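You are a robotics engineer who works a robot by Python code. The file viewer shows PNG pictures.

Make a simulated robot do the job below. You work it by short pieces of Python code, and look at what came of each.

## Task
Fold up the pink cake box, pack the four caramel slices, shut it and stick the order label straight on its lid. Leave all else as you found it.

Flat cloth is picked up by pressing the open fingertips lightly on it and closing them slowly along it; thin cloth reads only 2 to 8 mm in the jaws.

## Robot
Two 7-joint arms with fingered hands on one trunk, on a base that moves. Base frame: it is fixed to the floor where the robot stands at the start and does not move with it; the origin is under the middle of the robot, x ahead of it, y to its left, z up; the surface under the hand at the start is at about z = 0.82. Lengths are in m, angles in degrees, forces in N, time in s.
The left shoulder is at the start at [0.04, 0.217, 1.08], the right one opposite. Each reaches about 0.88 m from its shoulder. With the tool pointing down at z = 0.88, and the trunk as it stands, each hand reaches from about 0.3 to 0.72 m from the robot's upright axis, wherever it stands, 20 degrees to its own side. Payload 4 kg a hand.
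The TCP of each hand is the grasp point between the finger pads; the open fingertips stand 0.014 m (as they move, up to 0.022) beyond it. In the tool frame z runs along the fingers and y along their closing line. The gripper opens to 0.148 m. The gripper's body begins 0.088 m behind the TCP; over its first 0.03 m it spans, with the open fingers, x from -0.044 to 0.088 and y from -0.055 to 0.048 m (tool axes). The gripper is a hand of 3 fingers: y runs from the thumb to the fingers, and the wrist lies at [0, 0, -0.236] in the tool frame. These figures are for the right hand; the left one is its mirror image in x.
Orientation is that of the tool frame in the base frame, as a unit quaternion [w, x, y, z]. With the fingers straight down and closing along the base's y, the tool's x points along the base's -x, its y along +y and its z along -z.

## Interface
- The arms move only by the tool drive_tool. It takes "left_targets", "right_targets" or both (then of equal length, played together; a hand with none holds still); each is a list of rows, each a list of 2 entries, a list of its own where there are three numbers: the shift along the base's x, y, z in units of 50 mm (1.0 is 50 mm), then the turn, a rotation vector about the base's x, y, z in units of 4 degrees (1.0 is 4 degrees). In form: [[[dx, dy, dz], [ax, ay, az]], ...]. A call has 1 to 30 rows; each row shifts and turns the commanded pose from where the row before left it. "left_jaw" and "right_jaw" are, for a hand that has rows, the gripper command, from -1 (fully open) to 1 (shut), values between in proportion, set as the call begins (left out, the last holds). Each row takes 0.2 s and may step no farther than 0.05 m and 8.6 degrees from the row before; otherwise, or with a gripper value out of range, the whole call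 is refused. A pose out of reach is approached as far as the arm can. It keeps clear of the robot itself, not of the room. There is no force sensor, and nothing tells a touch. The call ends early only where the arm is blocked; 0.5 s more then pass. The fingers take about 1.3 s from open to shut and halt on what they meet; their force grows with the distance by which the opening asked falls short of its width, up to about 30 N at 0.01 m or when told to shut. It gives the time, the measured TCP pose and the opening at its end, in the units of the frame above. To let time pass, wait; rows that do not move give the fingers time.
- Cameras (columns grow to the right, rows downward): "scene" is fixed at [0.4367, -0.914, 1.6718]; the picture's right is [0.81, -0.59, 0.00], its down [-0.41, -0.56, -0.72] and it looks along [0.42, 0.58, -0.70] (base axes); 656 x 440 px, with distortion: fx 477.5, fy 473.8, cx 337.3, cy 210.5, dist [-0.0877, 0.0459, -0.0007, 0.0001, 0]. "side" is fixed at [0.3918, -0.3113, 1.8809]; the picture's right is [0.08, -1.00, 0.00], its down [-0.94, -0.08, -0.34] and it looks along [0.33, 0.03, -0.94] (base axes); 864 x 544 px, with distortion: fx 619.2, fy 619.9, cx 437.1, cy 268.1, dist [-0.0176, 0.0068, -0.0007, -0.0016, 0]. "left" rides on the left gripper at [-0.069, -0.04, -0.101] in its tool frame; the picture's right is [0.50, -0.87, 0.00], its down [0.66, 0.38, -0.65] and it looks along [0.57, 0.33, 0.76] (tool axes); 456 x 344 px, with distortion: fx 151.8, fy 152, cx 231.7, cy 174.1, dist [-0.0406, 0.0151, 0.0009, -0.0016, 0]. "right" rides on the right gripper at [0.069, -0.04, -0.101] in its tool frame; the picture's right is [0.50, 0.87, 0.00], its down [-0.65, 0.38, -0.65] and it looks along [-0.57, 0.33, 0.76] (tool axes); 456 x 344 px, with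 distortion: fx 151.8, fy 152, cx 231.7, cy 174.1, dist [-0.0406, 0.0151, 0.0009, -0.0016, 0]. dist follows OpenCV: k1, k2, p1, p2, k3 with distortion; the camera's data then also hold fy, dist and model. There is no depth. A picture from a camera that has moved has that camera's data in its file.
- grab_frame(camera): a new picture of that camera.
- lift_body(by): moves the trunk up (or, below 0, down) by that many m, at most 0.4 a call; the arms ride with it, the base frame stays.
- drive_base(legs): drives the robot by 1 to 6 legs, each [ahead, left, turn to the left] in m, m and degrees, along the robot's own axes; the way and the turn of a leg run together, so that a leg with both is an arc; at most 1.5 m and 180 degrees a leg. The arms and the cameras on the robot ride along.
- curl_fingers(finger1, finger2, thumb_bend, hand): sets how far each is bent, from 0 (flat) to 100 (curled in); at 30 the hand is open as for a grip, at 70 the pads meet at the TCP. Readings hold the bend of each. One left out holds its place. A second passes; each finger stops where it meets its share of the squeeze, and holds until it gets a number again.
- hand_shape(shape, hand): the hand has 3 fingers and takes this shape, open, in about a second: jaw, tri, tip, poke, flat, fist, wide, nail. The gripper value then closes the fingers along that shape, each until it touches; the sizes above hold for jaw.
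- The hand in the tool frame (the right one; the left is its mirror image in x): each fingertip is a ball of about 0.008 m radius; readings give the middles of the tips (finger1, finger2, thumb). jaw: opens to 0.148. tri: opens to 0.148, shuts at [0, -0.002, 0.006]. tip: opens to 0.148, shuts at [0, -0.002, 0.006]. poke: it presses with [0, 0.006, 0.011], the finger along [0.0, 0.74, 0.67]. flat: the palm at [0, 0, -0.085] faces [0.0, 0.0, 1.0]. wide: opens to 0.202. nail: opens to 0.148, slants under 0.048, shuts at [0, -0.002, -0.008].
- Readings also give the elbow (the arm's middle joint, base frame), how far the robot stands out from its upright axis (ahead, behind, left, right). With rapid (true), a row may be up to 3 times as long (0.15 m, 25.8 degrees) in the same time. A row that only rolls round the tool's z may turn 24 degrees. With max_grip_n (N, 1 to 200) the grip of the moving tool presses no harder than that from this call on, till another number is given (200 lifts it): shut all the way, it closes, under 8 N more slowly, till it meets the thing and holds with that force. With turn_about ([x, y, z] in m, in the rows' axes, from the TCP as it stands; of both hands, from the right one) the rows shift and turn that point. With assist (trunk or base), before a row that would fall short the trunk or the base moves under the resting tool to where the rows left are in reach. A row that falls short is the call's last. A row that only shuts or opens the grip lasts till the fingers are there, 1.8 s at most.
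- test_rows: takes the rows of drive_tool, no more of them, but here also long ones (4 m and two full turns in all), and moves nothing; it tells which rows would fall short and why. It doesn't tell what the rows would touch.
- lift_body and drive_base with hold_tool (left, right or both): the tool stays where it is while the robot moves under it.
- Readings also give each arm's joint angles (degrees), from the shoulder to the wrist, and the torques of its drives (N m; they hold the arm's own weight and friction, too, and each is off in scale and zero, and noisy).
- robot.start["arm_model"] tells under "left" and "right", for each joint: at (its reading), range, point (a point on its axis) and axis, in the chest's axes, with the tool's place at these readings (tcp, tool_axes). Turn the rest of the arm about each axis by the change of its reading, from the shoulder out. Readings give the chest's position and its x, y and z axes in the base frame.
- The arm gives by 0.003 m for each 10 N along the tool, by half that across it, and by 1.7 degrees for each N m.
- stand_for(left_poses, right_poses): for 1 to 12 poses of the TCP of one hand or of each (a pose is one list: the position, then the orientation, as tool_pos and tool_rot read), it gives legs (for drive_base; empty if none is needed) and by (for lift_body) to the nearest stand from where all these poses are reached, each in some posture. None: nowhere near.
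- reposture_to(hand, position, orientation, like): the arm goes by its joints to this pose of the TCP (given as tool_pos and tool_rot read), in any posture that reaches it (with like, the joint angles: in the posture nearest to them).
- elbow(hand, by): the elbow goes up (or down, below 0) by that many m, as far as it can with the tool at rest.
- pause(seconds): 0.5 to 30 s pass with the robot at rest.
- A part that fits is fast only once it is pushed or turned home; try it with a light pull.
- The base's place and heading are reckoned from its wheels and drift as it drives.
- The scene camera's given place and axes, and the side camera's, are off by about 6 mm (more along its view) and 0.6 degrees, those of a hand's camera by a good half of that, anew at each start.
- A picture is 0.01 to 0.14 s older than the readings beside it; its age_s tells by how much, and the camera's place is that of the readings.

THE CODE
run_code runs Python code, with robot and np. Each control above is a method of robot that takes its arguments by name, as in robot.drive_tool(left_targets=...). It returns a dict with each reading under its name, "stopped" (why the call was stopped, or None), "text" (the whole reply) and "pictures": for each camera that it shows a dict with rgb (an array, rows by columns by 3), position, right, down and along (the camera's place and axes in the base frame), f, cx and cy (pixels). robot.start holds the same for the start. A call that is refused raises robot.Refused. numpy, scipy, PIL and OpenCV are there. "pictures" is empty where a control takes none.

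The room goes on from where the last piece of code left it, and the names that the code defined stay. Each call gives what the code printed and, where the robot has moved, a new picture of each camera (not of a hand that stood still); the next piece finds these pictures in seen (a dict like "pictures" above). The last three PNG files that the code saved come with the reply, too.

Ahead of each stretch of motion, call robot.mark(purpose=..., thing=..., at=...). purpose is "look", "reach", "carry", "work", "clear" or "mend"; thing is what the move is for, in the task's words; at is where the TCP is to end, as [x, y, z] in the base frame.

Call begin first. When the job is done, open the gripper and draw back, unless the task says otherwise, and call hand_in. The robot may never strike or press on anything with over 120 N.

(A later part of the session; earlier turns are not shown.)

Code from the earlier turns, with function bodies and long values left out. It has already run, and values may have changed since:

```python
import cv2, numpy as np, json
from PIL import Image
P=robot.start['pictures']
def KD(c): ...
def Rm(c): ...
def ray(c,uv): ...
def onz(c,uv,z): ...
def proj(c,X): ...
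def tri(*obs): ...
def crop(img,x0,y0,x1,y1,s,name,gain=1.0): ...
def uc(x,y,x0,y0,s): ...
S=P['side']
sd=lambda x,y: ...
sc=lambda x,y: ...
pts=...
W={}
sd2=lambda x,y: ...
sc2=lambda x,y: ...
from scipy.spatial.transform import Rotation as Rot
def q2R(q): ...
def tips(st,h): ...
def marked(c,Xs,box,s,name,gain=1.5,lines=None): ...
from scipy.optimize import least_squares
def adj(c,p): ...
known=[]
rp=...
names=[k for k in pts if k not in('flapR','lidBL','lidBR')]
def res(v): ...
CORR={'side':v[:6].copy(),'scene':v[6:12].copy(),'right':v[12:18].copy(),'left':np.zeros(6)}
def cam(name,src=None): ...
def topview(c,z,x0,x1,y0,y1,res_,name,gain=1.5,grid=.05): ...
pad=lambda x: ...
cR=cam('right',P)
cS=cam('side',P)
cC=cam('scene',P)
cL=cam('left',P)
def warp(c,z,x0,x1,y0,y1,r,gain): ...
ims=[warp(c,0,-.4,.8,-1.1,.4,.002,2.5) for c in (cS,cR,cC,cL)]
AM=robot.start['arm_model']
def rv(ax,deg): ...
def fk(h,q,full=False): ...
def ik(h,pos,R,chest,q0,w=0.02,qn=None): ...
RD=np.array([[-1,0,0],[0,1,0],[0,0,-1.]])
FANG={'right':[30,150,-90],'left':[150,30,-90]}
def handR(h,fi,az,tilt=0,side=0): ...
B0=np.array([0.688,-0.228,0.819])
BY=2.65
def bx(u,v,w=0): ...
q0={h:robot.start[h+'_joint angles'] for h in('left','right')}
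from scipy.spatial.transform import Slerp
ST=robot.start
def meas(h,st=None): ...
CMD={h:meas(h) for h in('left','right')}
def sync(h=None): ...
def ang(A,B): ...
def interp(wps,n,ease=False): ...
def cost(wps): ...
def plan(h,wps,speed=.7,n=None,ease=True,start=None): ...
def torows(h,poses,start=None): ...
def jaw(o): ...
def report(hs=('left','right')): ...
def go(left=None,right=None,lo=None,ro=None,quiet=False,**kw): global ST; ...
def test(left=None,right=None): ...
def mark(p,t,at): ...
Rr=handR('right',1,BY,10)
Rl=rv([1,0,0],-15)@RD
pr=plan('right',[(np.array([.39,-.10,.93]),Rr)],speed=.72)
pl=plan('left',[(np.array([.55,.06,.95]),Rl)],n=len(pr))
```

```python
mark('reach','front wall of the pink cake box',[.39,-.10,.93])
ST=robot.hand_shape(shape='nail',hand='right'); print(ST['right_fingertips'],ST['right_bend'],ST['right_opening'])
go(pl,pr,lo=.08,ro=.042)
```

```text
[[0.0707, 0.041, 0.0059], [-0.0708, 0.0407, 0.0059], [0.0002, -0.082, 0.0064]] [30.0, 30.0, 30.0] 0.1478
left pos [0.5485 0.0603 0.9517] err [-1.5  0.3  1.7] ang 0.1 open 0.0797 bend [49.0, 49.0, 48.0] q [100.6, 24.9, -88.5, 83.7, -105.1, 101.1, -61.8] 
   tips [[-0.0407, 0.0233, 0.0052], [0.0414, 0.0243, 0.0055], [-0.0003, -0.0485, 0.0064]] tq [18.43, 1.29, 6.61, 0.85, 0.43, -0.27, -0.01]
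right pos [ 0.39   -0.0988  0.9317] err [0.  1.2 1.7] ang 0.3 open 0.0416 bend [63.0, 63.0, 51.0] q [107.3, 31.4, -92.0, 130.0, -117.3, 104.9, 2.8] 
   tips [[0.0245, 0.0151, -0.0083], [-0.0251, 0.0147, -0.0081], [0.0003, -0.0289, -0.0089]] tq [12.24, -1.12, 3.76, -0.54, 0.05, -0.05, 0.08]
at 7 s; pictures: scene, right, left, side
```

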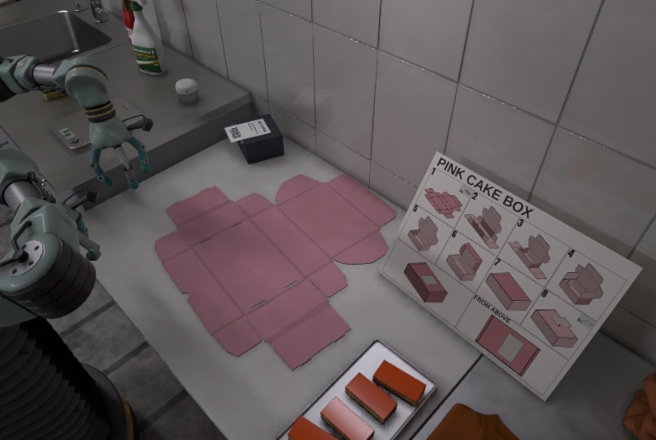

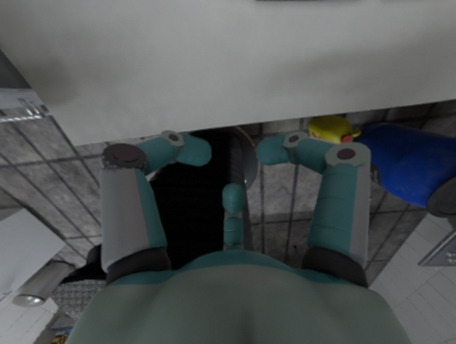

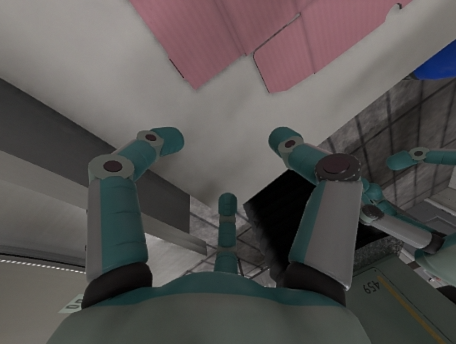

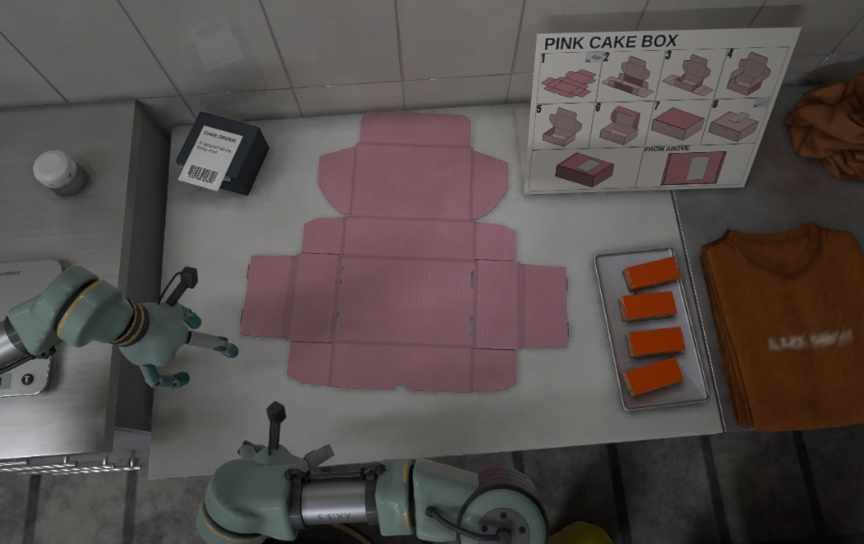

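```python
P1=dict(seen); ST1=ST
marked(cam('right'),tips(ST,'right'),(80,90,456,300),4.2,'a.png',2)
marked(cam('left'),np.vstack([tips(ST,'left'),tips(ST,'right')]),(80,40,456,280),4.2,'b.png',2)
ims=[warp(cam(c),z,-.5,.6,-1.3,.2,.002,2.5) for z in (0,.25) for c in ('side','right')]
Image.fromarray(np.vstack([np.hstack(ims[:2]),np.hstack(ims[2:])])).save('c.png')
print(ST['chest position'],ST['robot x, y, heading'],ST['stands out'])
```

```text
[0.0052, -0.0006, 1.0794] [-0.0026, -0.0033, 0.3] [0.643, 0.276, 0.41, 0.443]
at 7 s; pictures: a.png, b.png, c.png
```

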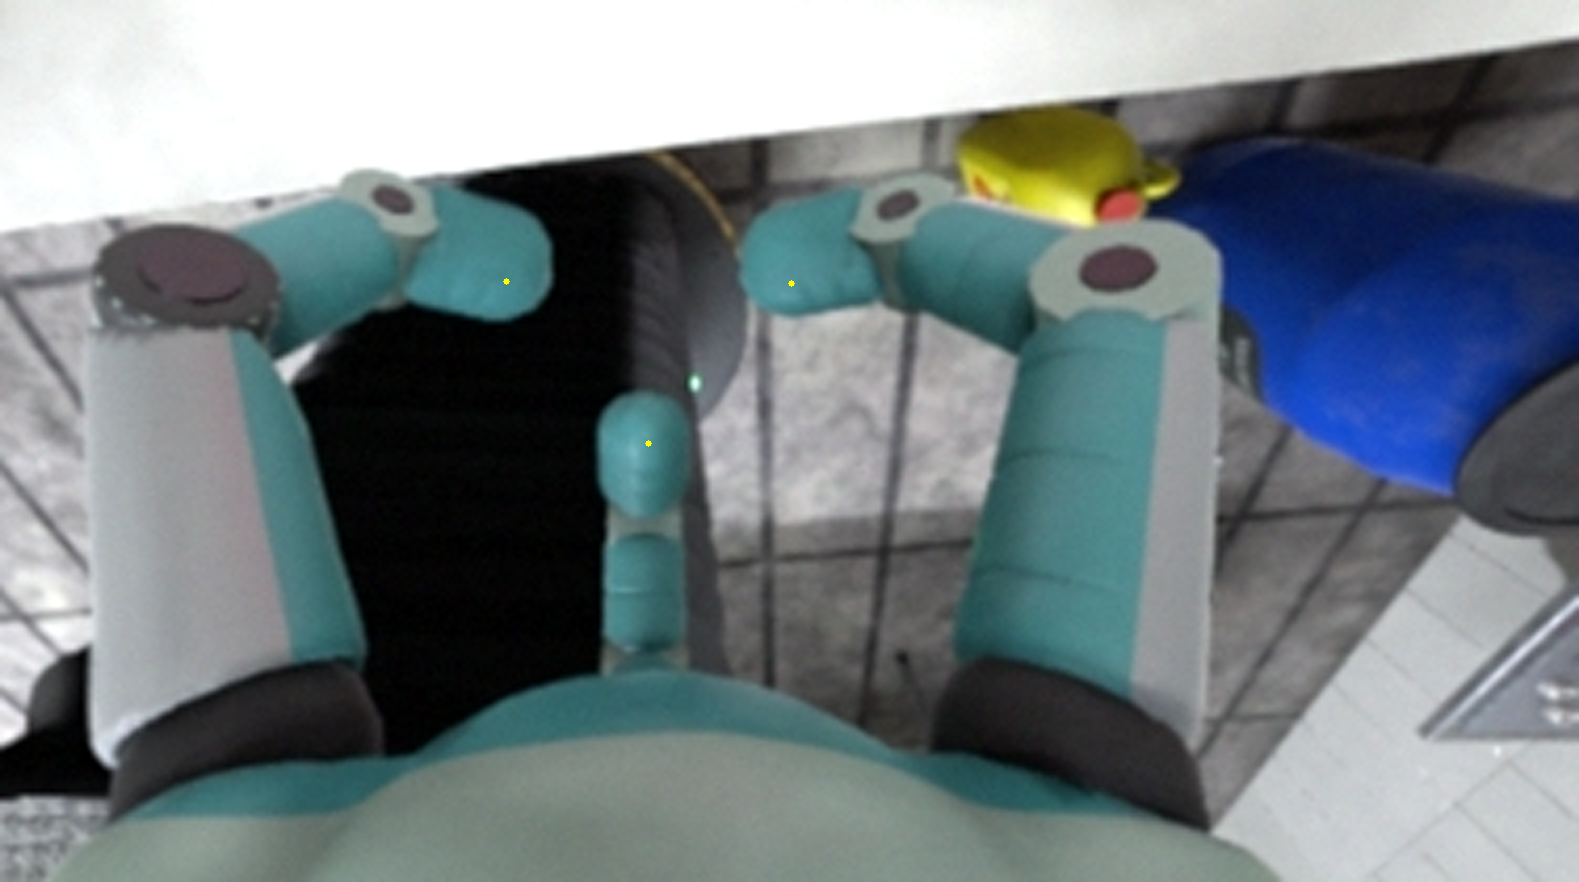

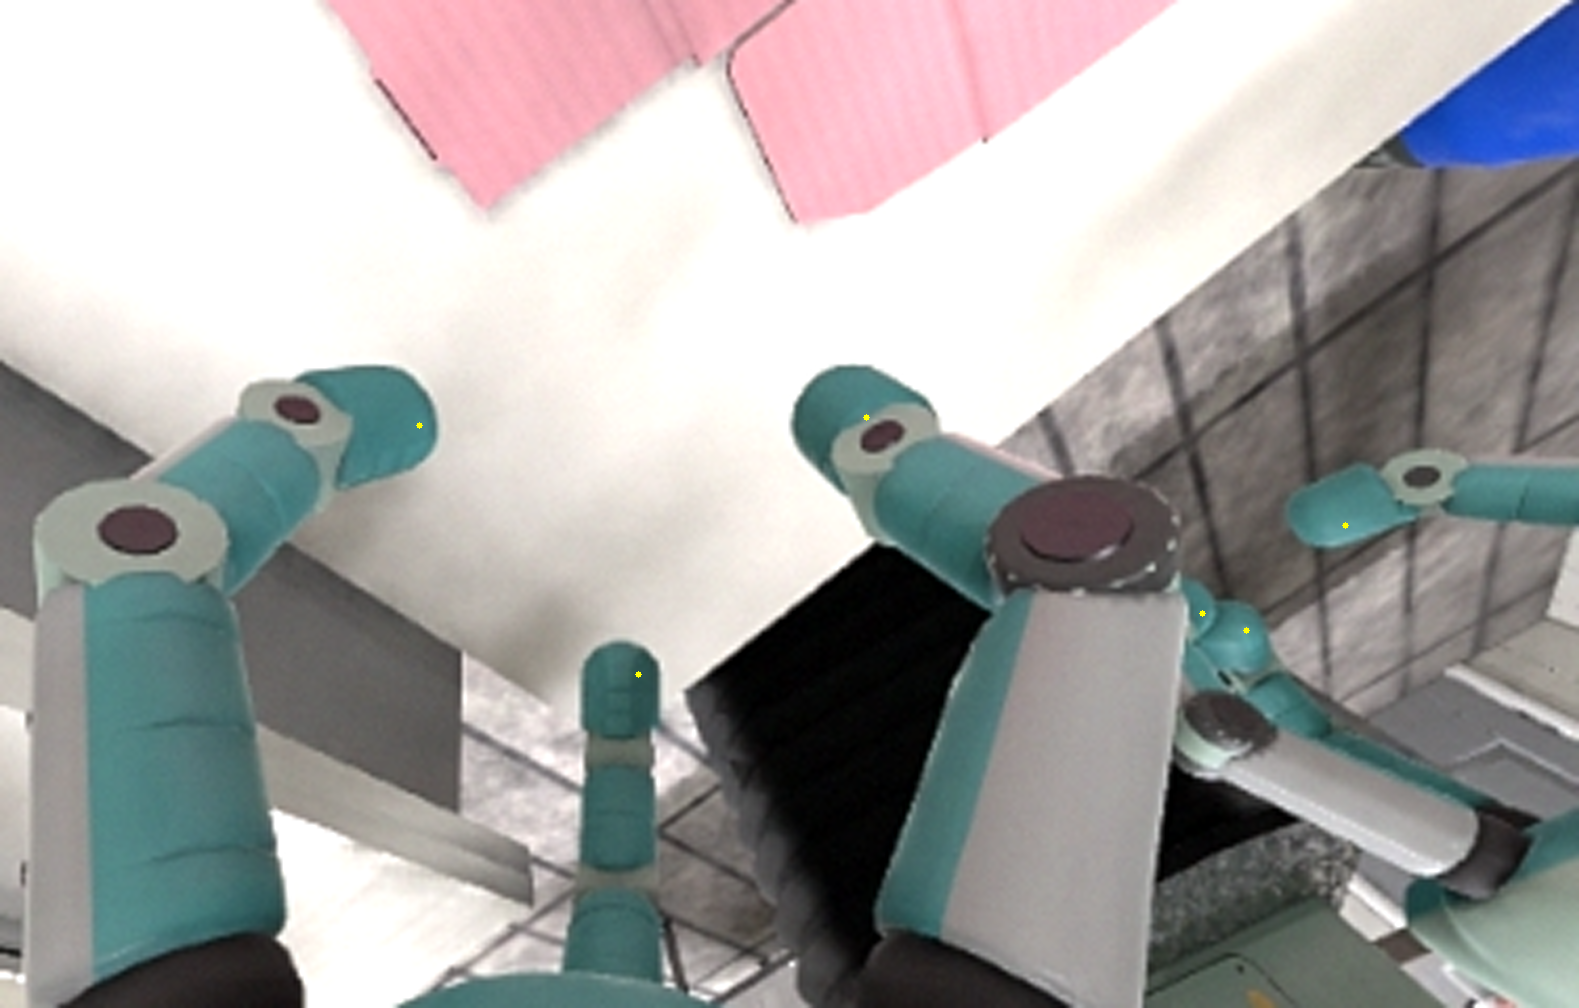

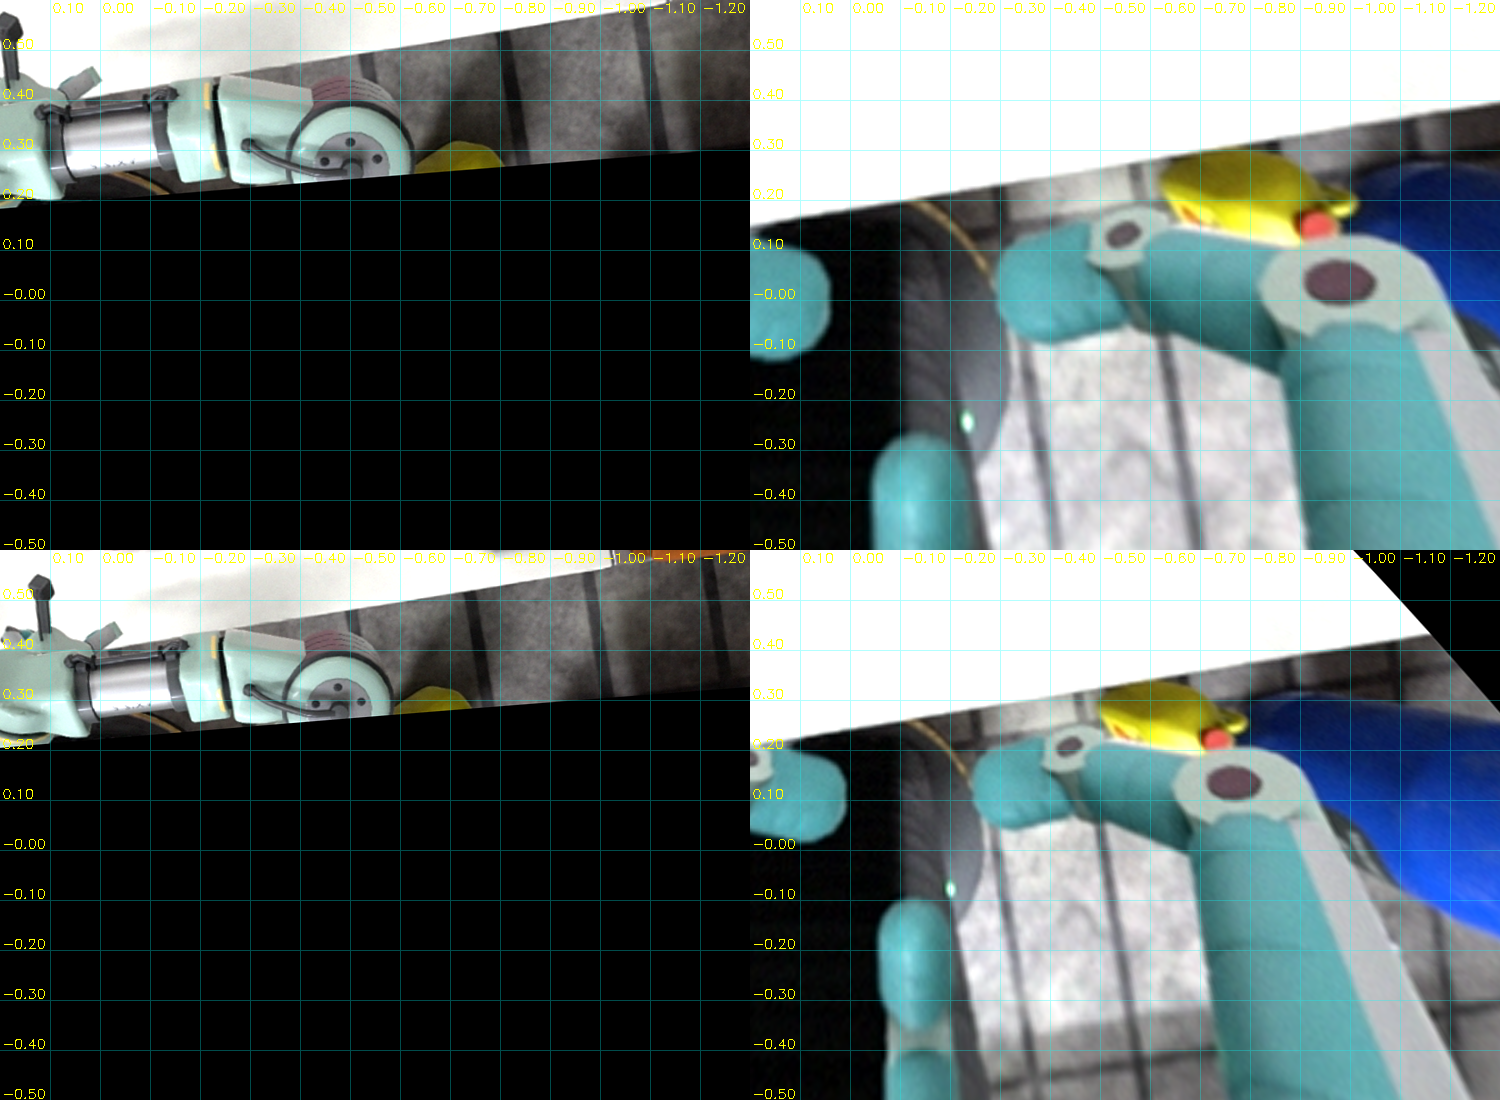

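```python
mark('reach','pink cake box blank',[.53,-.30,.93])
old={h:meas(h) for h in CMD}
ST=robot.drive_base(legs=[[0.14,-0.195,0]])
print(ST['stopped'],ST['robot x, y, heading'],ST['chest position'],ST['chest axes'])
sync(); report()
```

```text
None [0.1345, -0.197, 0.1] [0.1414, -0.1942, 1.0796] [[1.0, -0.0029, -0.0045], [0.0029, 1.0, -0.0003], [0.0045, 0.0003, 1.0]]
left pos [ 0.6847 -0.1345  0.9523] err [0. 0. 0.] ang 0.0 open 0.0797 bend [49.0, 49.0, 48.0] q [100.7, 24.9, -88.5, 83.6, -105.0, 101.2, -61.8] 
   tips [[-0.0407, 0.0233, 0.0052], [0.0414, 0.0243, 0.0055], [-0.0003, -0.0485, 0.0064]] tq [17.88, 1.22, 6.59, 0.67, 0.38, -0.37, -0.1]
right pos [ 0.525  -0.2949  0.931 ] err [0. 0. 0.] ang 0.0 open 0.0416 bend [63.0, 63.0, 51.0] q [107.3, 31.4, -92.1, 130.1, -117.5, 105.0, 2.8] 
   tips [[0.0245, 0.0151, -0.0083], [-0.0251, 0.0147, -0.0081], [0.0003, -0.0289, -0.0089]] tq [12.02, -1.23, 3.54, -0.91, -0.02, -0.09, 0.01]
at 10 s; pictures: scene, right, left, side
```

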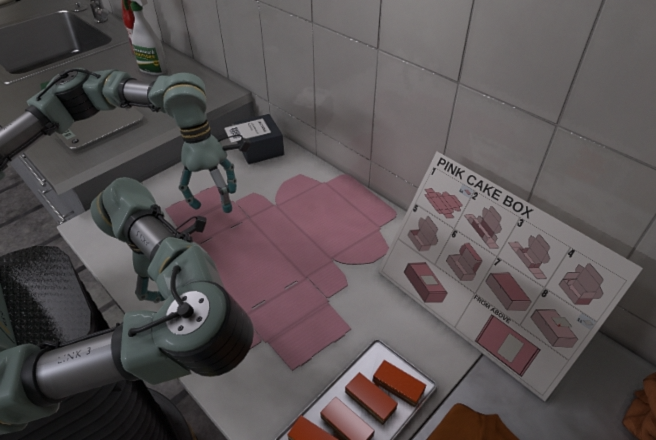

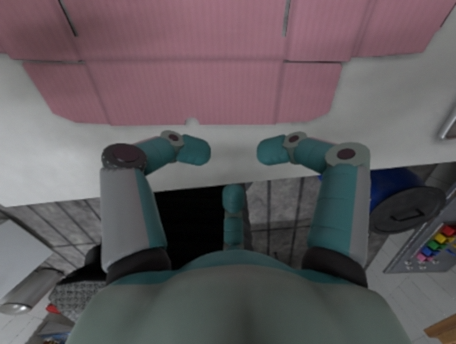

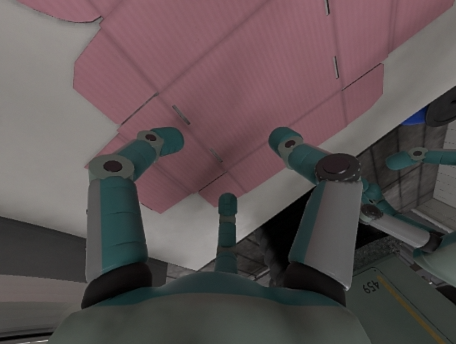

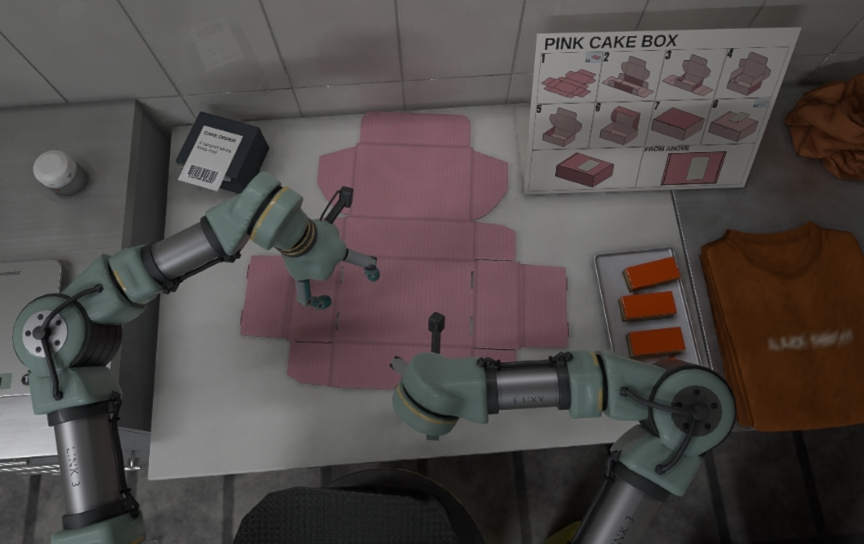

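```python
P2=dict(seen); ST2=ST
Rb=rv([0,0,1],BY)
for k in names: print(k,((W[k]-B0)@Rb*1000).round(1)[:2],end='; ')
a=marked(cam('right'),np.vstack([[W[k] for k in names if W[k][0]<.8],tips(ST,'right')]),(0,0,456,230),3.5,'a.png',2)
a=marked(cam('left'),np.vstack([[W[k] for k in names if W[k][0]<.9],tips(ST,'left')]),(0,0,456,230),3.5,'b.png',2)
TT=np.vstack([tips(ST,'left'),tips(ST,'right')])
a=marked(cam('side'),TT,(290,230,450,390),5,None,2);b=marked(cam('scene'),TT,(110,160,270,320),5,None,2)
Image.fromarray(np.hstack([a,b])).save('c.png')
```

```text
baseFL [-79.6 122.6]; baseFR [ -80.2 -121.7]; baseBL [ 79.6 121.2]; baseBR [  80.6 -121.8]; LinF [-72.6 281.8]; LinB [ 73.5 282.4]; RinF [ -73.1 -283.7]; RinB [  71.7 -285.1]; LoF [-79.7 200.2]; LoB [ 81.2 198.8]; RoF [ -80.  -201.9]; RoB [  79.3 -202.6]; frontR [-156.5 -121.6]; frontL [-154.2  118.3]; lidTL [311.5 109.9]; lidTR [ 310.2 -113.7]; flapL [280.4 179.2]; earFR [-138.6 -195. ]; earFL [-137.2  192.4]; earBR [ 138.1 -195.8]; earBL [139.1 193.1]; slot1 [ 42.3 115.2]; slot2 [-42.1 116.3]; slot3 [  42.1 -117.3]; slot4 [ -41.5 -117.4];
at 10 s; pictures: a.png, b.png, c.png
```

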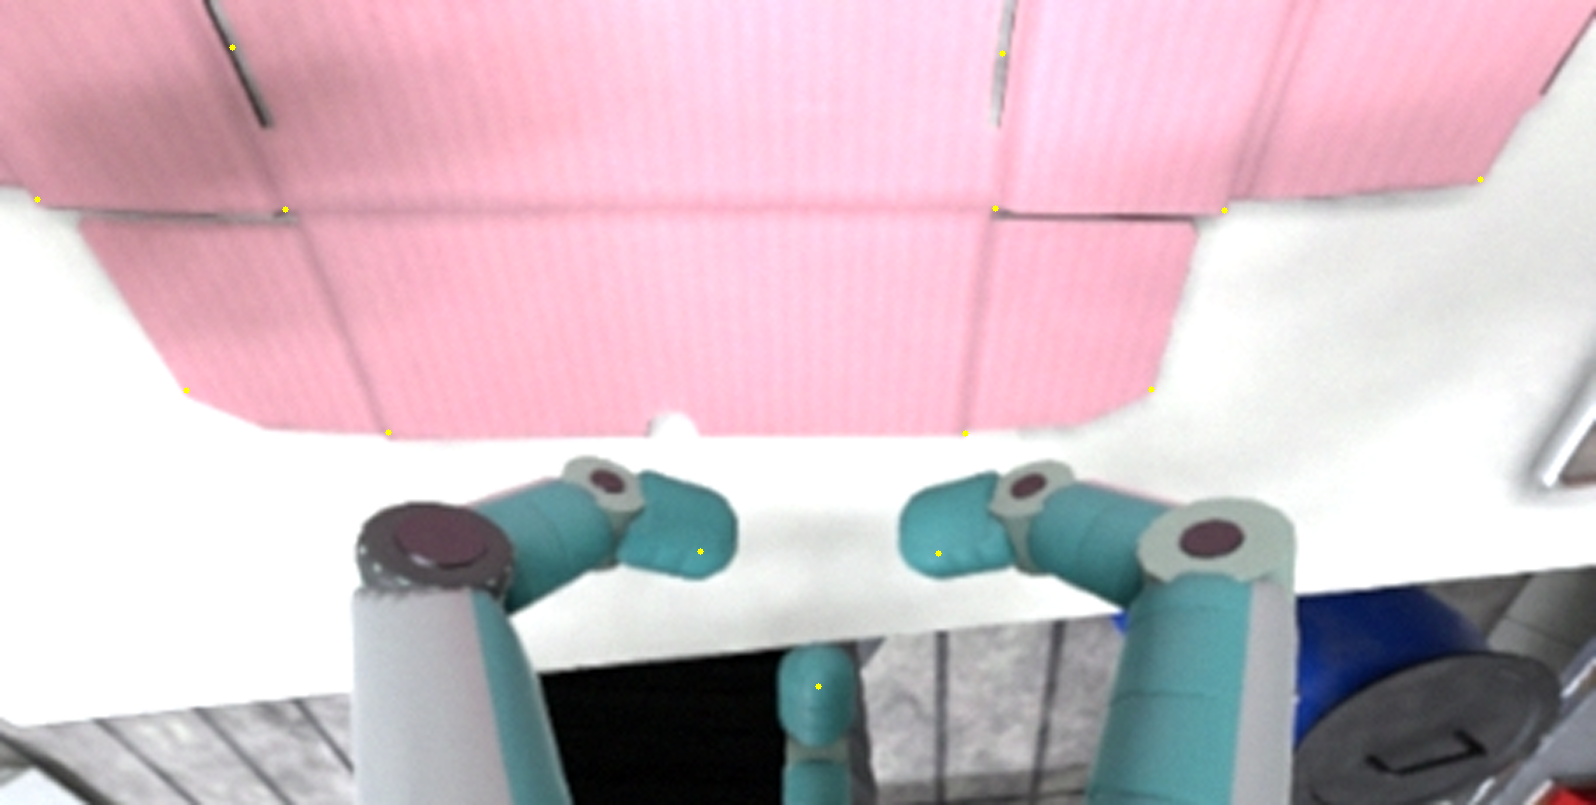

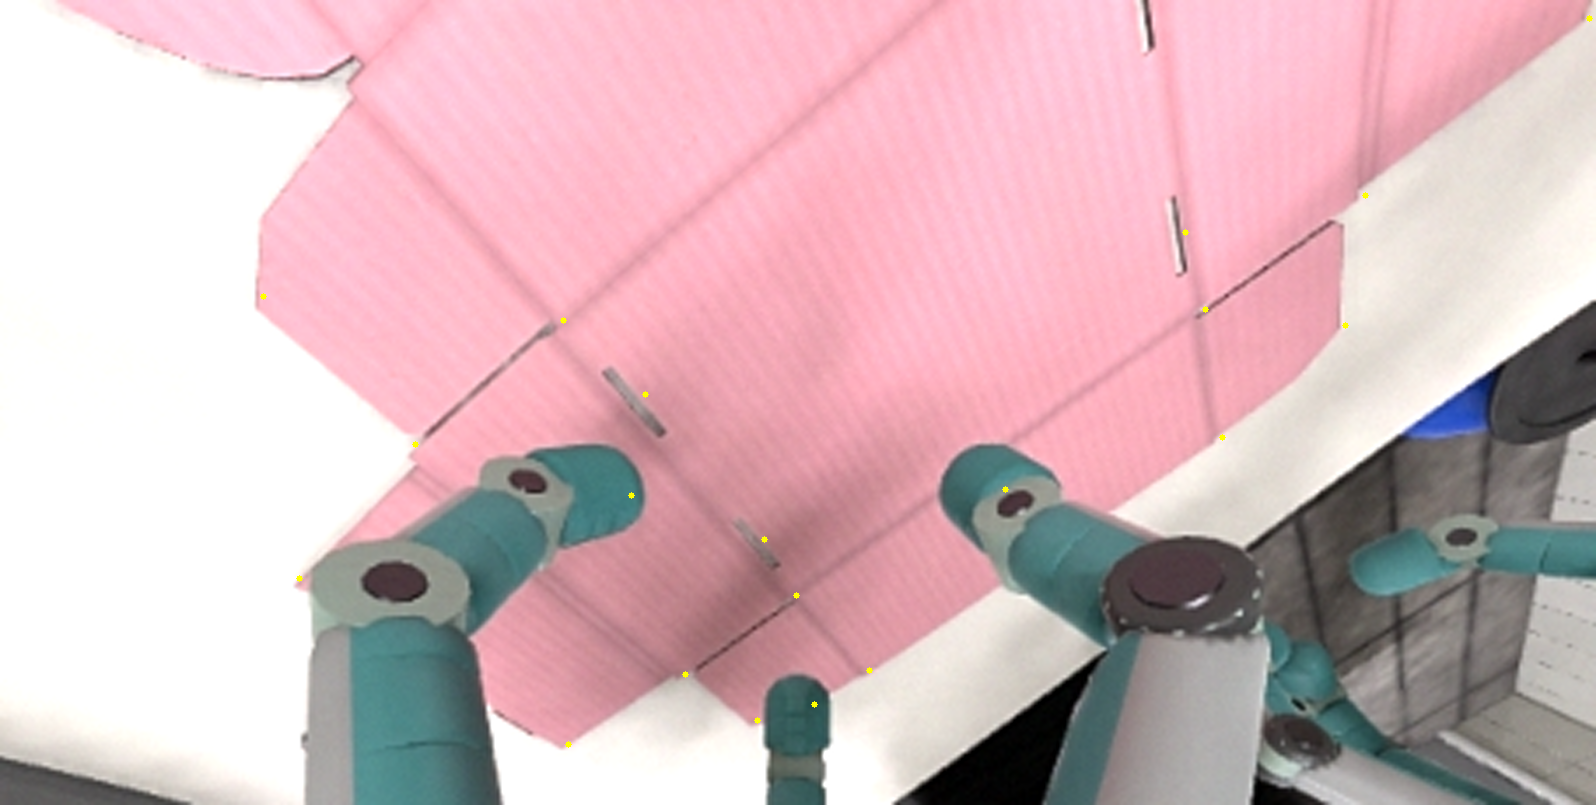

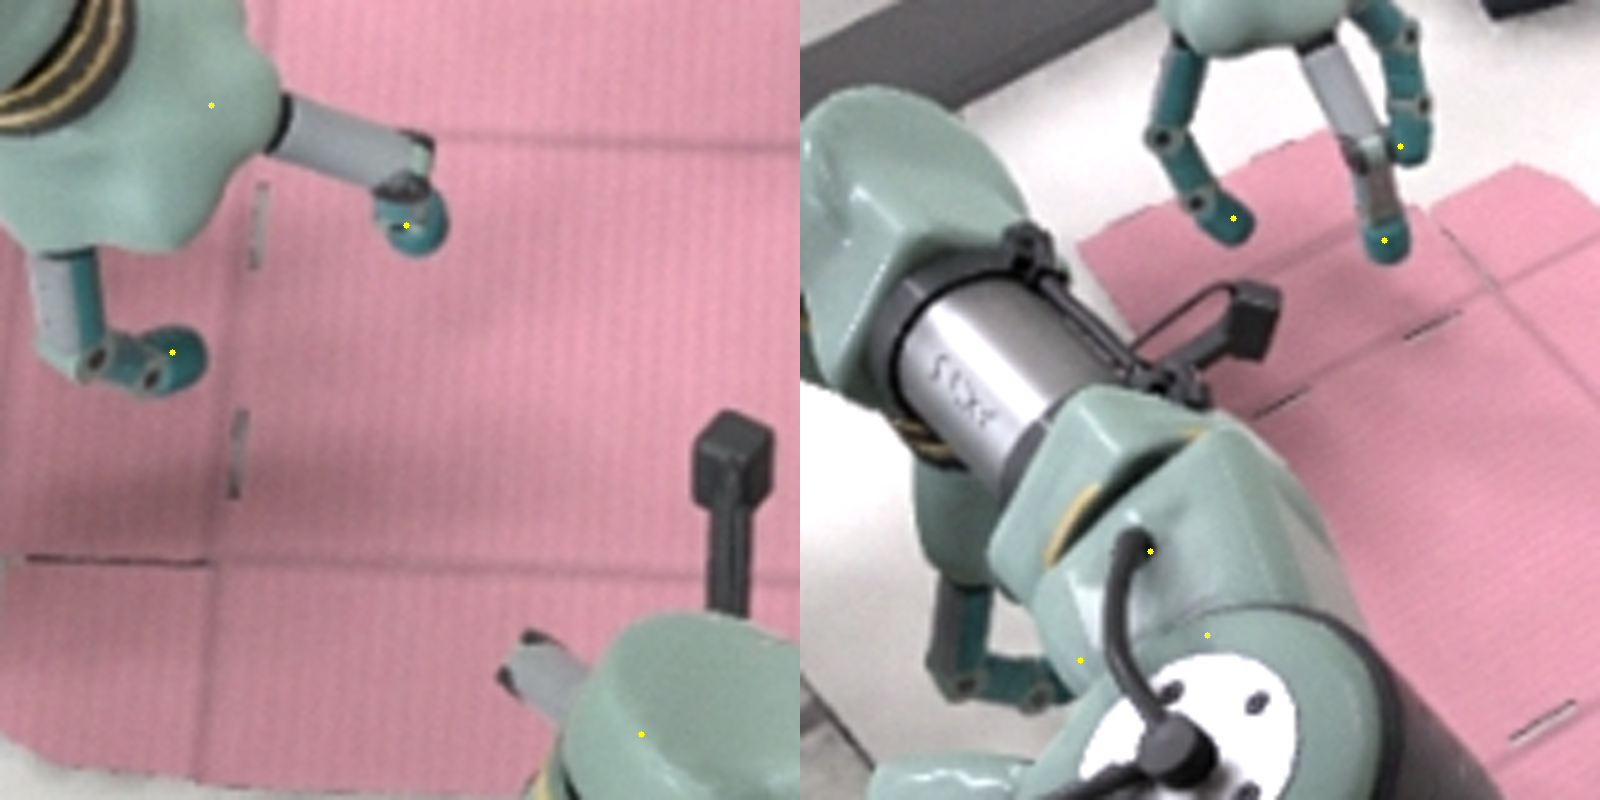

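```python
rp2={'baseFL':(283,213),'baseFR':(1000,209),'frontL':(388,439),'frontR':(965,434),'earFL':(186,396),'earFR':(1155,390),'LoF':(42,208),'LoF':(42,208),'RoF':(1226,212),'RinF':(1484,181)}
lp2={'baseBL':(551,329),'baseFL':(790,599),'baseFR':(1200,312),'frontL':(860,674),'frontR':(1217,439),'earFR':(1340,326),'earBL':(257,306),'LoB':(410,455),'LinB':(295,586),'LinF':(565,748),'LoF':(681,678),'RoF':(1360,198),'slot1':(634,402),'slot2':(757,543),'slot4':(1177,236)}
known2=[('side',TT[1],uc(178,358,290,230,5),.7),('side',TT[2],uc(414,225,290,230,5),.7),('scene',TT[0],uc(1408-800,145,110,160,5),.7),('scene',TT[1],uc(1232-800,223,110,160,5),.7),('scene',TT[2],uc(1387-800,243,110,160,5),.7)]
# own-finger observations (tip centres) for the hand cameras
own=[('right',P2,tips(ST2,'right')[1],uc(816,684,0,0,3.5),1.),('left',P2,tips(ST2,'left')[1],uc(798,706,0,0,3.5),1.),
     ('right',P2,tips(ST2,'right')[2],uc(693,538,0,0,3.5),2.5),('right',P2,tips(ST2,'right')[0],uc(945,540,0,0,3.5),2.5),
     ('left',P2,tips(ST2,'left')[0],uc(600,492,0,0,3.5),2.5),('left',P2,tips(ST2,'left')[2],uc(990,492,0,0,3.5),2.5)]
def res(v):
    pc={'side':v[:6],'scene':v[6:12],'right':v[12:18],'left':v[18:24]}
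    cs={k:adj(P2[k],pc[k]) for k in pc}
    z=v[24]; r=[]
    r+=list(v[:3]/.008)+list(v[3:6]/[.006,.006,.01])+list(v[6:9]/.008)+list(v[9:12]/[.006,.006,.01])+list(v[12:15]/.006)+list(v[15:18]/.003)+list(v[18:21]/.006)+list(v[21:24]/.003)
    dr=np.r_[v[25:27],0]; r+=list(v[25:27]/.003)
    for j,k in enumerate(names):
        X=np.r_[v[27+2*j:29+2*j],z]
        r+=list((proj(cs['side'],X)[0]-sd(*pts[k][0]))/.6)+list((proj(cs['scene'],X)[0]-sc(*pts[k][1]))/.6)
        if k in rp: r+=list((proj(adj(P['right'],pc['right']),X+dr)[0]-uc(*rp[k],0,0,3.3))/.7)
        if k in rp2: r+=list((proj(cs['right'],X)[0]-uc(*rp2[k],0,0,3.5))/.8)
        if k in lp2: r+=list((proj(cs['left'],X)[0]-uc(*lp2[k],0,0,3.5))/.8)
    for c_,X,uv,s in known: r+=list((proj(cs[c_],X-dr)[0]-uv)/s)
    for c_,X,uv,s in known2: r+=list((proj(cs[c_],X)[0]-uv)/s)
    for c_,_,X,uv,s in own: r+=list((proj(cs[c_],X)[0]-uv)/s)
    return np.array(r)
v0=np.r_[CORR['side'],CORR['scene'],CORR['right'],np.zeros(6),.819,0,0,np.concatenate([W[k][:2] for k in names])]
sol=least_squares(res,v0); v=sol.x
print(v[:27].round(4),np.sqrt(np.mean(sol.fun**2)),np.sqrt(np.diag(np.linalg.inv(sol.jac.T@sol.jac)))[24:29])
CORR={'side':v[:6].copy(),'scene':v[6:12].copy(),'right':v[12:18].copy(),'left':v[18:24].copy()}
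for j,k in enumerate(names): W[k]=np.r_[v[27+2*j:29+2*j],v[24]]
B0=np.mean([W[k] for k in('baseFL','baseFR','baseBL','baseBR')],0); d=W['LinF']+W['LinB']+W['LoF']+W['LoB']-W['RinF']-W['RinB']-W['RoF']-W['RoB']; BY=np.degrees(np.arctan2(-d[0],d[1])); print(B0,BY)
Rb=rv([0,0,1],BY)
for k in names: print(k,((W[k]-B0)@Rb*1000).round(1)[:2],end='; ')
print()
def joint(h,src,st,fi,uv,off):
    o,d=ray(cam(h,src),uv); p,R=meas(h,st); o=R.T@(o-p); d=R.T@d
    a=np.radians(FANG[h][fi]); e=np.array([np.cos(a),np.sin(a),0]); n=np.array([-e[1],e[0],0]); n*=np.sign(n@o)
    X=o+d*(off-o@n)/(d@n); return np.round([X@e*1000,X[2]*1000],1)
for nm,h,src,st,cr,L in [('nail','right',P1,ST1,(80,90,4.2),[(2,(190,272)),(2,(392,200)),(0,(1118,268)),(0,(897,204))]),('open','right',P,robot.start,(0,0,3.3),[(2,(392,506)),(2,(414,385)),(0,(1157,506)),(0,(1121,385))]),('jaw80','left',P1,ST1,(80,40,4.2),[(0,(138,530)),(0,(297,409)),(2,(1078,522)),(2,(882,437))])]:
    print(nm,[joint(h,src,st,fi,uc(*xy,*cr),.008).tolist() for fi,xy in L])
```

```text
[ 1.260e-02  2.000e-04 -3.000e-04 -1.500e-03  1.700e-03  9.200e-03
  1.000e-03 -3.100e-03  3.600e-03 -2.000e-03  5.000e-04  1.200e-02
  3.300e-03  1.600e-03 -3.900e-03 -3.000e-04  3.300e-03 -9.000e-04
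  1.700e-03  3.100e-03 -1.500e-03  5.100e-03 -7.000e-04 -1.100e-03
  8.215e-01  5.000e-04 -2.000e-03] 0.6504231631943567 [0.00107363 0.00087909 0.00084675 0.00070261 0.00081428]
[ 0.68704676 -0.22749522  0.8214614 ] 2.6084103266213665
baseFL [-79.7 122.4]; baseFR [ -79.9 -122.4]; baseBL [ 79.2 121.5]; baseBR [  80.5 -121.5]; LinF [-73.3 281. ]; LinB [ 72.2 281.9]; RinF [ -73.1 -283.5]; RinB [  71.8 -284.6]; LoF [-80.6 199.4]; LoB [ 79.8 198.7]; RoF [ -79.8 -201.9]; RoB [  79.3 -202.2]; frontR [-156.  -121.7]; frontL [-154.6  118.4]; lidTL [310.2 110. ]; lidTR [ 309.4 -113.1]; flapL [279.  179.2]; earFR [-138.  -195.3]; earFL [-137.7  192.1]; earBR [ 138.  -195.3]; earBL [137.8 192.6]; slot1 [ 41.9 115.5]; slot2 [-42.2 116. ]; slot3 [  42. -117.]; slot4 [ -41.4 -117.2]; 
nail [[64.4, -43.2], [50.4, -13.1], [64.7, -43.4], [48.8, -13.5]]
open [[62.5, -44.9], [74.1, -15.7], [64.9, -47.2], [75.3, -17.8]]
jaw80 [[64.0, -44.6], [59.6, -11.8], [66.0, -44.9], [52.7, -14.9]]
at 10 s; pictures: none, as the robot has not moved
```

```python
ZT=0.8190
B0=np.array([0.6870,-0.2275,ZT]); BY=2.6
def tipoff(h,fi): return np.array(ST[h+'_fingertips'][fi])
def at_tip(X,R,off): return (np.array(X)-R@off,R)
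def tobox(X): return (np.array(X)-B0)@rv([0,0,1],BY)
Rl=rv([0,0,1],BY)@rv([1,0,0],-15)@RD
offL=(tipoff('left',0)+tipoff('left',1))/2; offR=tipoff('right',1)
Rr=handR('right',1,BY,6)
pl=plan('left',[at_tip(bx(.030,.085,.03),Rl,offL),at_tip(bx(.030,.085,.0105),Rl,offL)],n=8)
pr=plan('right',[at_tip(bx(-.178,-.06,.03),Rr,offR),at_tip(bx(-.178,-.06,.012),Rr,offR)],n=8)
mark('reach','base and front wall of the cake box',pr[-1][0])
go(pl,pr)
print(tobox(tips(ST,'left')).round(4),tobox(tips(ST,'right')).round(4))
```

```text
left pos [ 0.7148 -0.1641  0.8439] err [ 0.4 -1.3  3.1] ang 0.3 open 0.0797 bend [49.0, 49.0, 48.0] q [89.9, 19.4, -90.8, 76.4, -109.5, 90.9, -58.2] 
   tips [[-0.0408, 0.024, 0.0064], [0.0408, 0.0229, 0.0061], [-0.0003, -0.0485, 0.0064]] tq [15.24, 0.04, 3.93, 1.77, 0.19, -0.4, -0.05]
right pos [ 0.5396 -0.2942  0.8241] err [-2.  -0.2 -1.9] ang 0.3 open 0.0416 bend [63.0, 63.0, 51.0] q [95.0, 30.5, -100.2, 125.8, -127.3, 97.7, 3.5] 
   tips [[0.0245, 0.0151, -0.0083], [-0.0251, 0.0147, -0.0081], [0.0003, -0.0289, -0.0089]] tq [12.23, 0.02, 3.72, 0.54, 0.05, -0.11, 0.0]
[[ 0.0715  0.0837  0.0127]
 [-0.0101  0.0826  0.013 ]
 [ 0.031   0.0136  0.0311]] [[-0.1376 -0.0853  0.0148]
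 [-0.1801 -0.0601  0.01  ]
 [-0.1366 -0.0351  0.0156]]
at 12 s; pictures: scene, right, left, side
```

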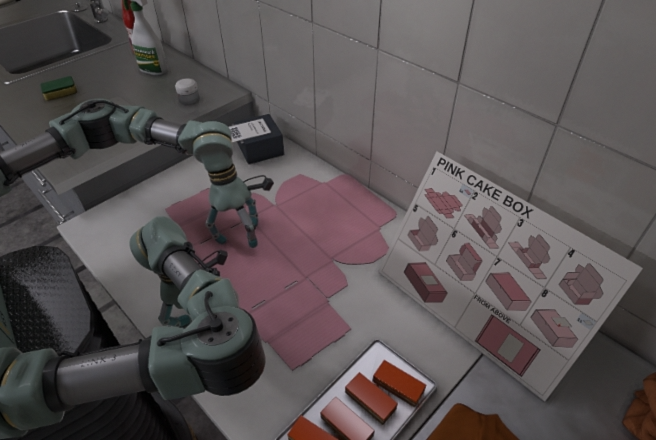

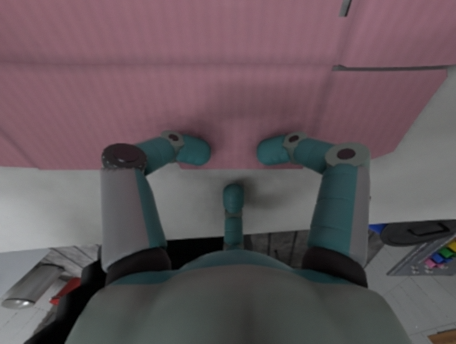

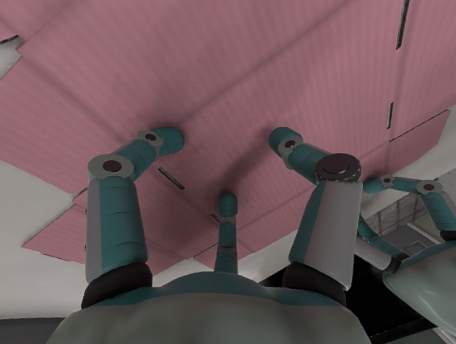

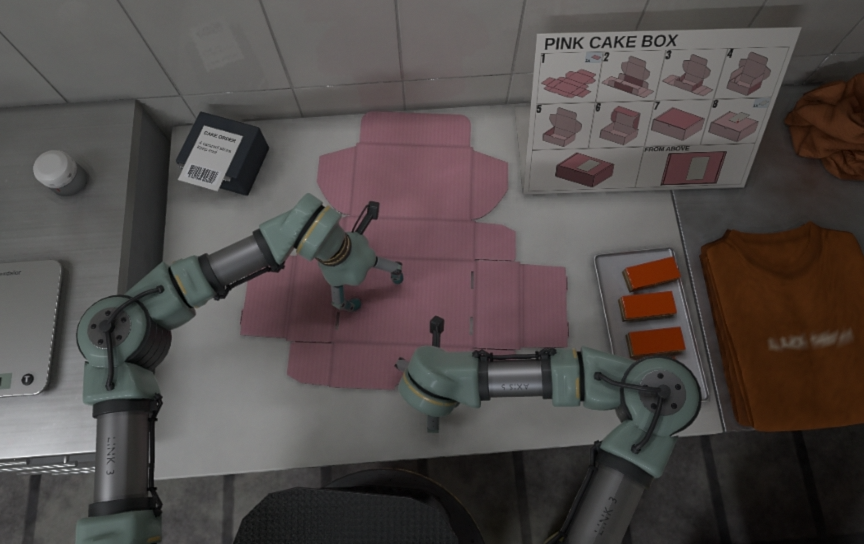

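```python
def sh(h,d,n=1,R=None,box=True):
    p,R0=CMD[h]; d=np.array(d,float); d=rv([0,0,1],BY)@d if box else d
    return interp([(p,R0),(p+d,R0 if R is None else R)],n)
mark('reach','edge of the front wall',CMD['right'][0]+[0,0,-.003])
go(sh('left',[0,0,-.001]),sh('right',[.003,0,-.003]))
print(tobox(tips(ST,'left')).round(4),tobox(tips(ST,'right')).round(4))
```

```text
left pos [ 0.7159 -0.164   0.8439] err [ 1.5 -1.2  4.1] ang 0.2 open 0.0799 bend [49.0, 49.0, 48.0] q [89.9, 19.2, -90.8, 76.1, -109.4, 91.0, -58.4] 
   tips [[-0.0407, 0.0244, 0.0045], [0.0411, 0.0244, 0.0055], [-0.0003, -0.0485, 0.0064]] tq [14.65, 0.47, 3.3, 1.33, 0.23, -0.24, -0.12]
right pos [ 0.544  -0.2934  0.8212] err [-0.6  0.4 -1.8] ang 0.2 open 0.0415 bend [63.0, 63.0, 51.0] q [94.8, 30.4, -100.4, 124.9, -127.2, 97.4, 2.8] 
   tips [[0.0245, 0.0151, -0.0083], [-0.0251, 0.0147, -0.0081], [0.0003, -0.0289, -0.0089]] tq [12.47, -0.14, 3.7, 0.35, 0.02, -0.13, 0.02]
[[ 0.0725  0.0844  0.0143]
 [-0.0093  0.0844  0.0133]
 [ 0.0319  0.0136  0.0311]] [[-0.1332 -0.0847  0.0119]
 [-0.1756 -0.0595  0.0071]
 [-0.1321 -0.0345  0.0127]]
at 13 s; pictures: scene, right, side
```

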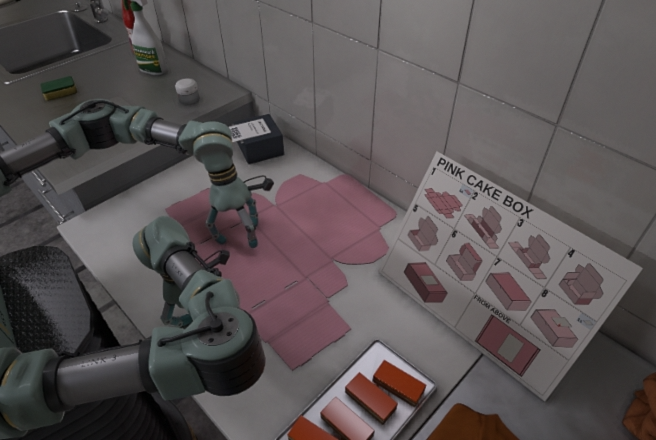

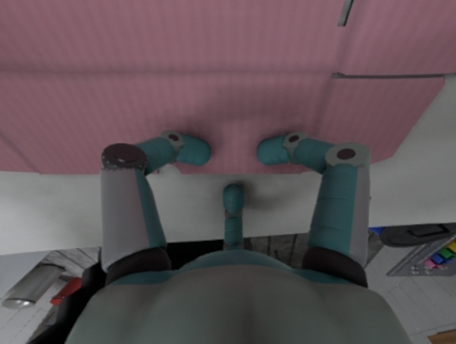

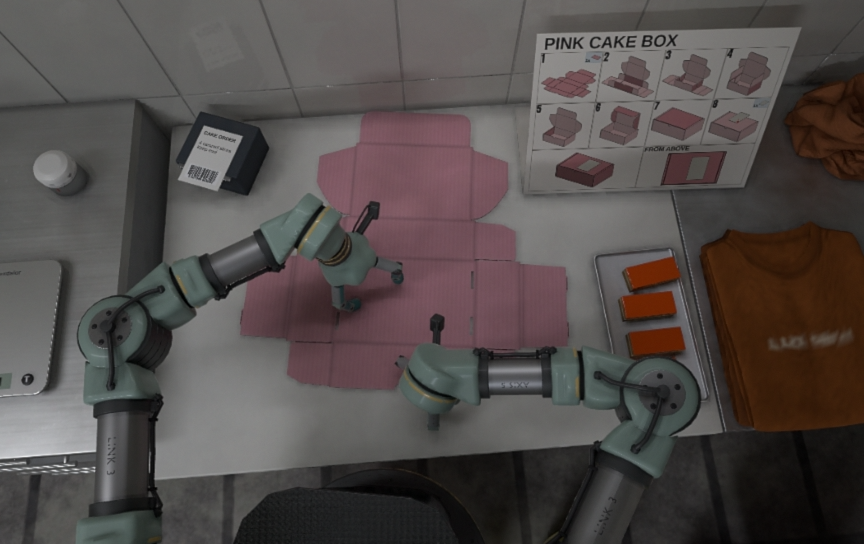

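```python
go(None,sh('right',[.001,0,-.002]))
print(tobox(tips(ST,'right')).round(4))
```

```text
right pos [ 0.5443 -0.2937  0.8209] err [-1.3  0.1 -0.1] ang 0.3 open 0.0419 bend [63.0, 63.0, 51.0] q [94.7, 30.5, -100.4, 124.6, -127.1, 97.3, 2.6] 
   tips [[0.0245, 0.0151, -0.0083], [-0.0249, 0.0138, -0.0092], [0.0003, -0.0289, -0.0089]] tq [11.53, 0.17, 3.12, -0.09, -0.2, -0.22, -0.03]
[[-0.1329 -0.085   0.0115]
 [-0.1748 -0.0592  0.0081]
 [-0.1318 -0.0348  0.0124]]
at 14 s; pictures: scene, side
```

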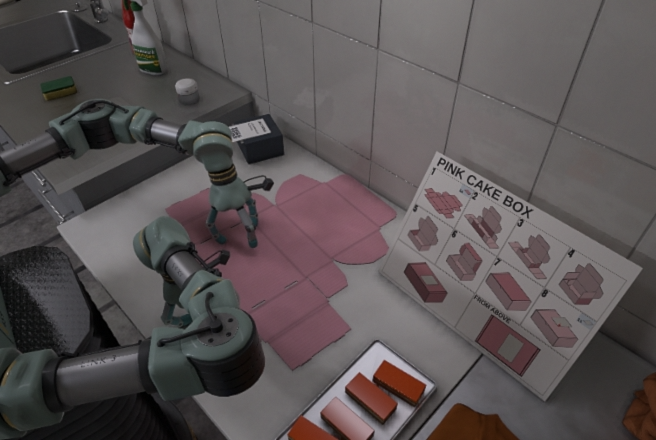

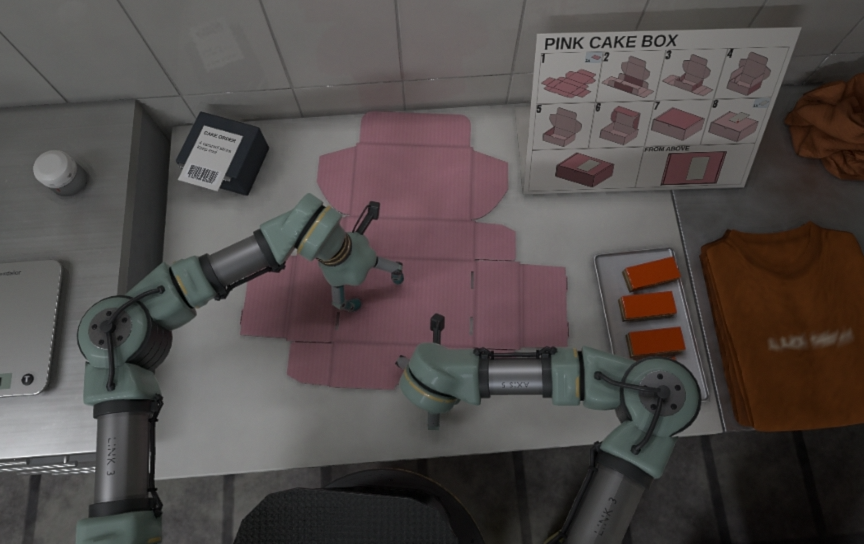

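```python
mark('work','front wall of the cake box',CMD['right'][0]+[.015,0,0])
go(None,sh('right',[.015,0,0],4))
print(tobox(tips(ST,'right')).round(4))
def look(name): return adj(robot.grab_frame(camera=name)['pictures'][name],CORR[name])
cr=look('right');cl=look('left')
a=marked(cr,None,(170,130,300,240),6,None,2);b=marked(cl,None,(340,140,456,250),6,None,2)
Image.fromarray(np.hstack([a,b])).save('a.png')
```

```text
right pos [ 0.5582 -0.2931  0.8228] err [-2.4  0.   1.8] ang 0.3 open 0.0426 bend [63.0, 62.0, 51.0] q [94.9, 30.2, -100.5, 121.4, -126.1, 96.7, -0.2] 
   tips [[0.0245, 0.0151, -0.0083], [-0.0257, 0.0152, -0.0082], [0.0003, -0.0289, -0.0089]] tq [12.09, -0.43, 3.03, -0.69, -0.62, -0.27, -0.01]
[[-0.1189 -0.0851  0.0133]
 [-0.1622 -0.06    0.0089]
 [-0.1179 -0.0349  0.0142]]
at 15 s; pictures: scene, right, side, a.png
```

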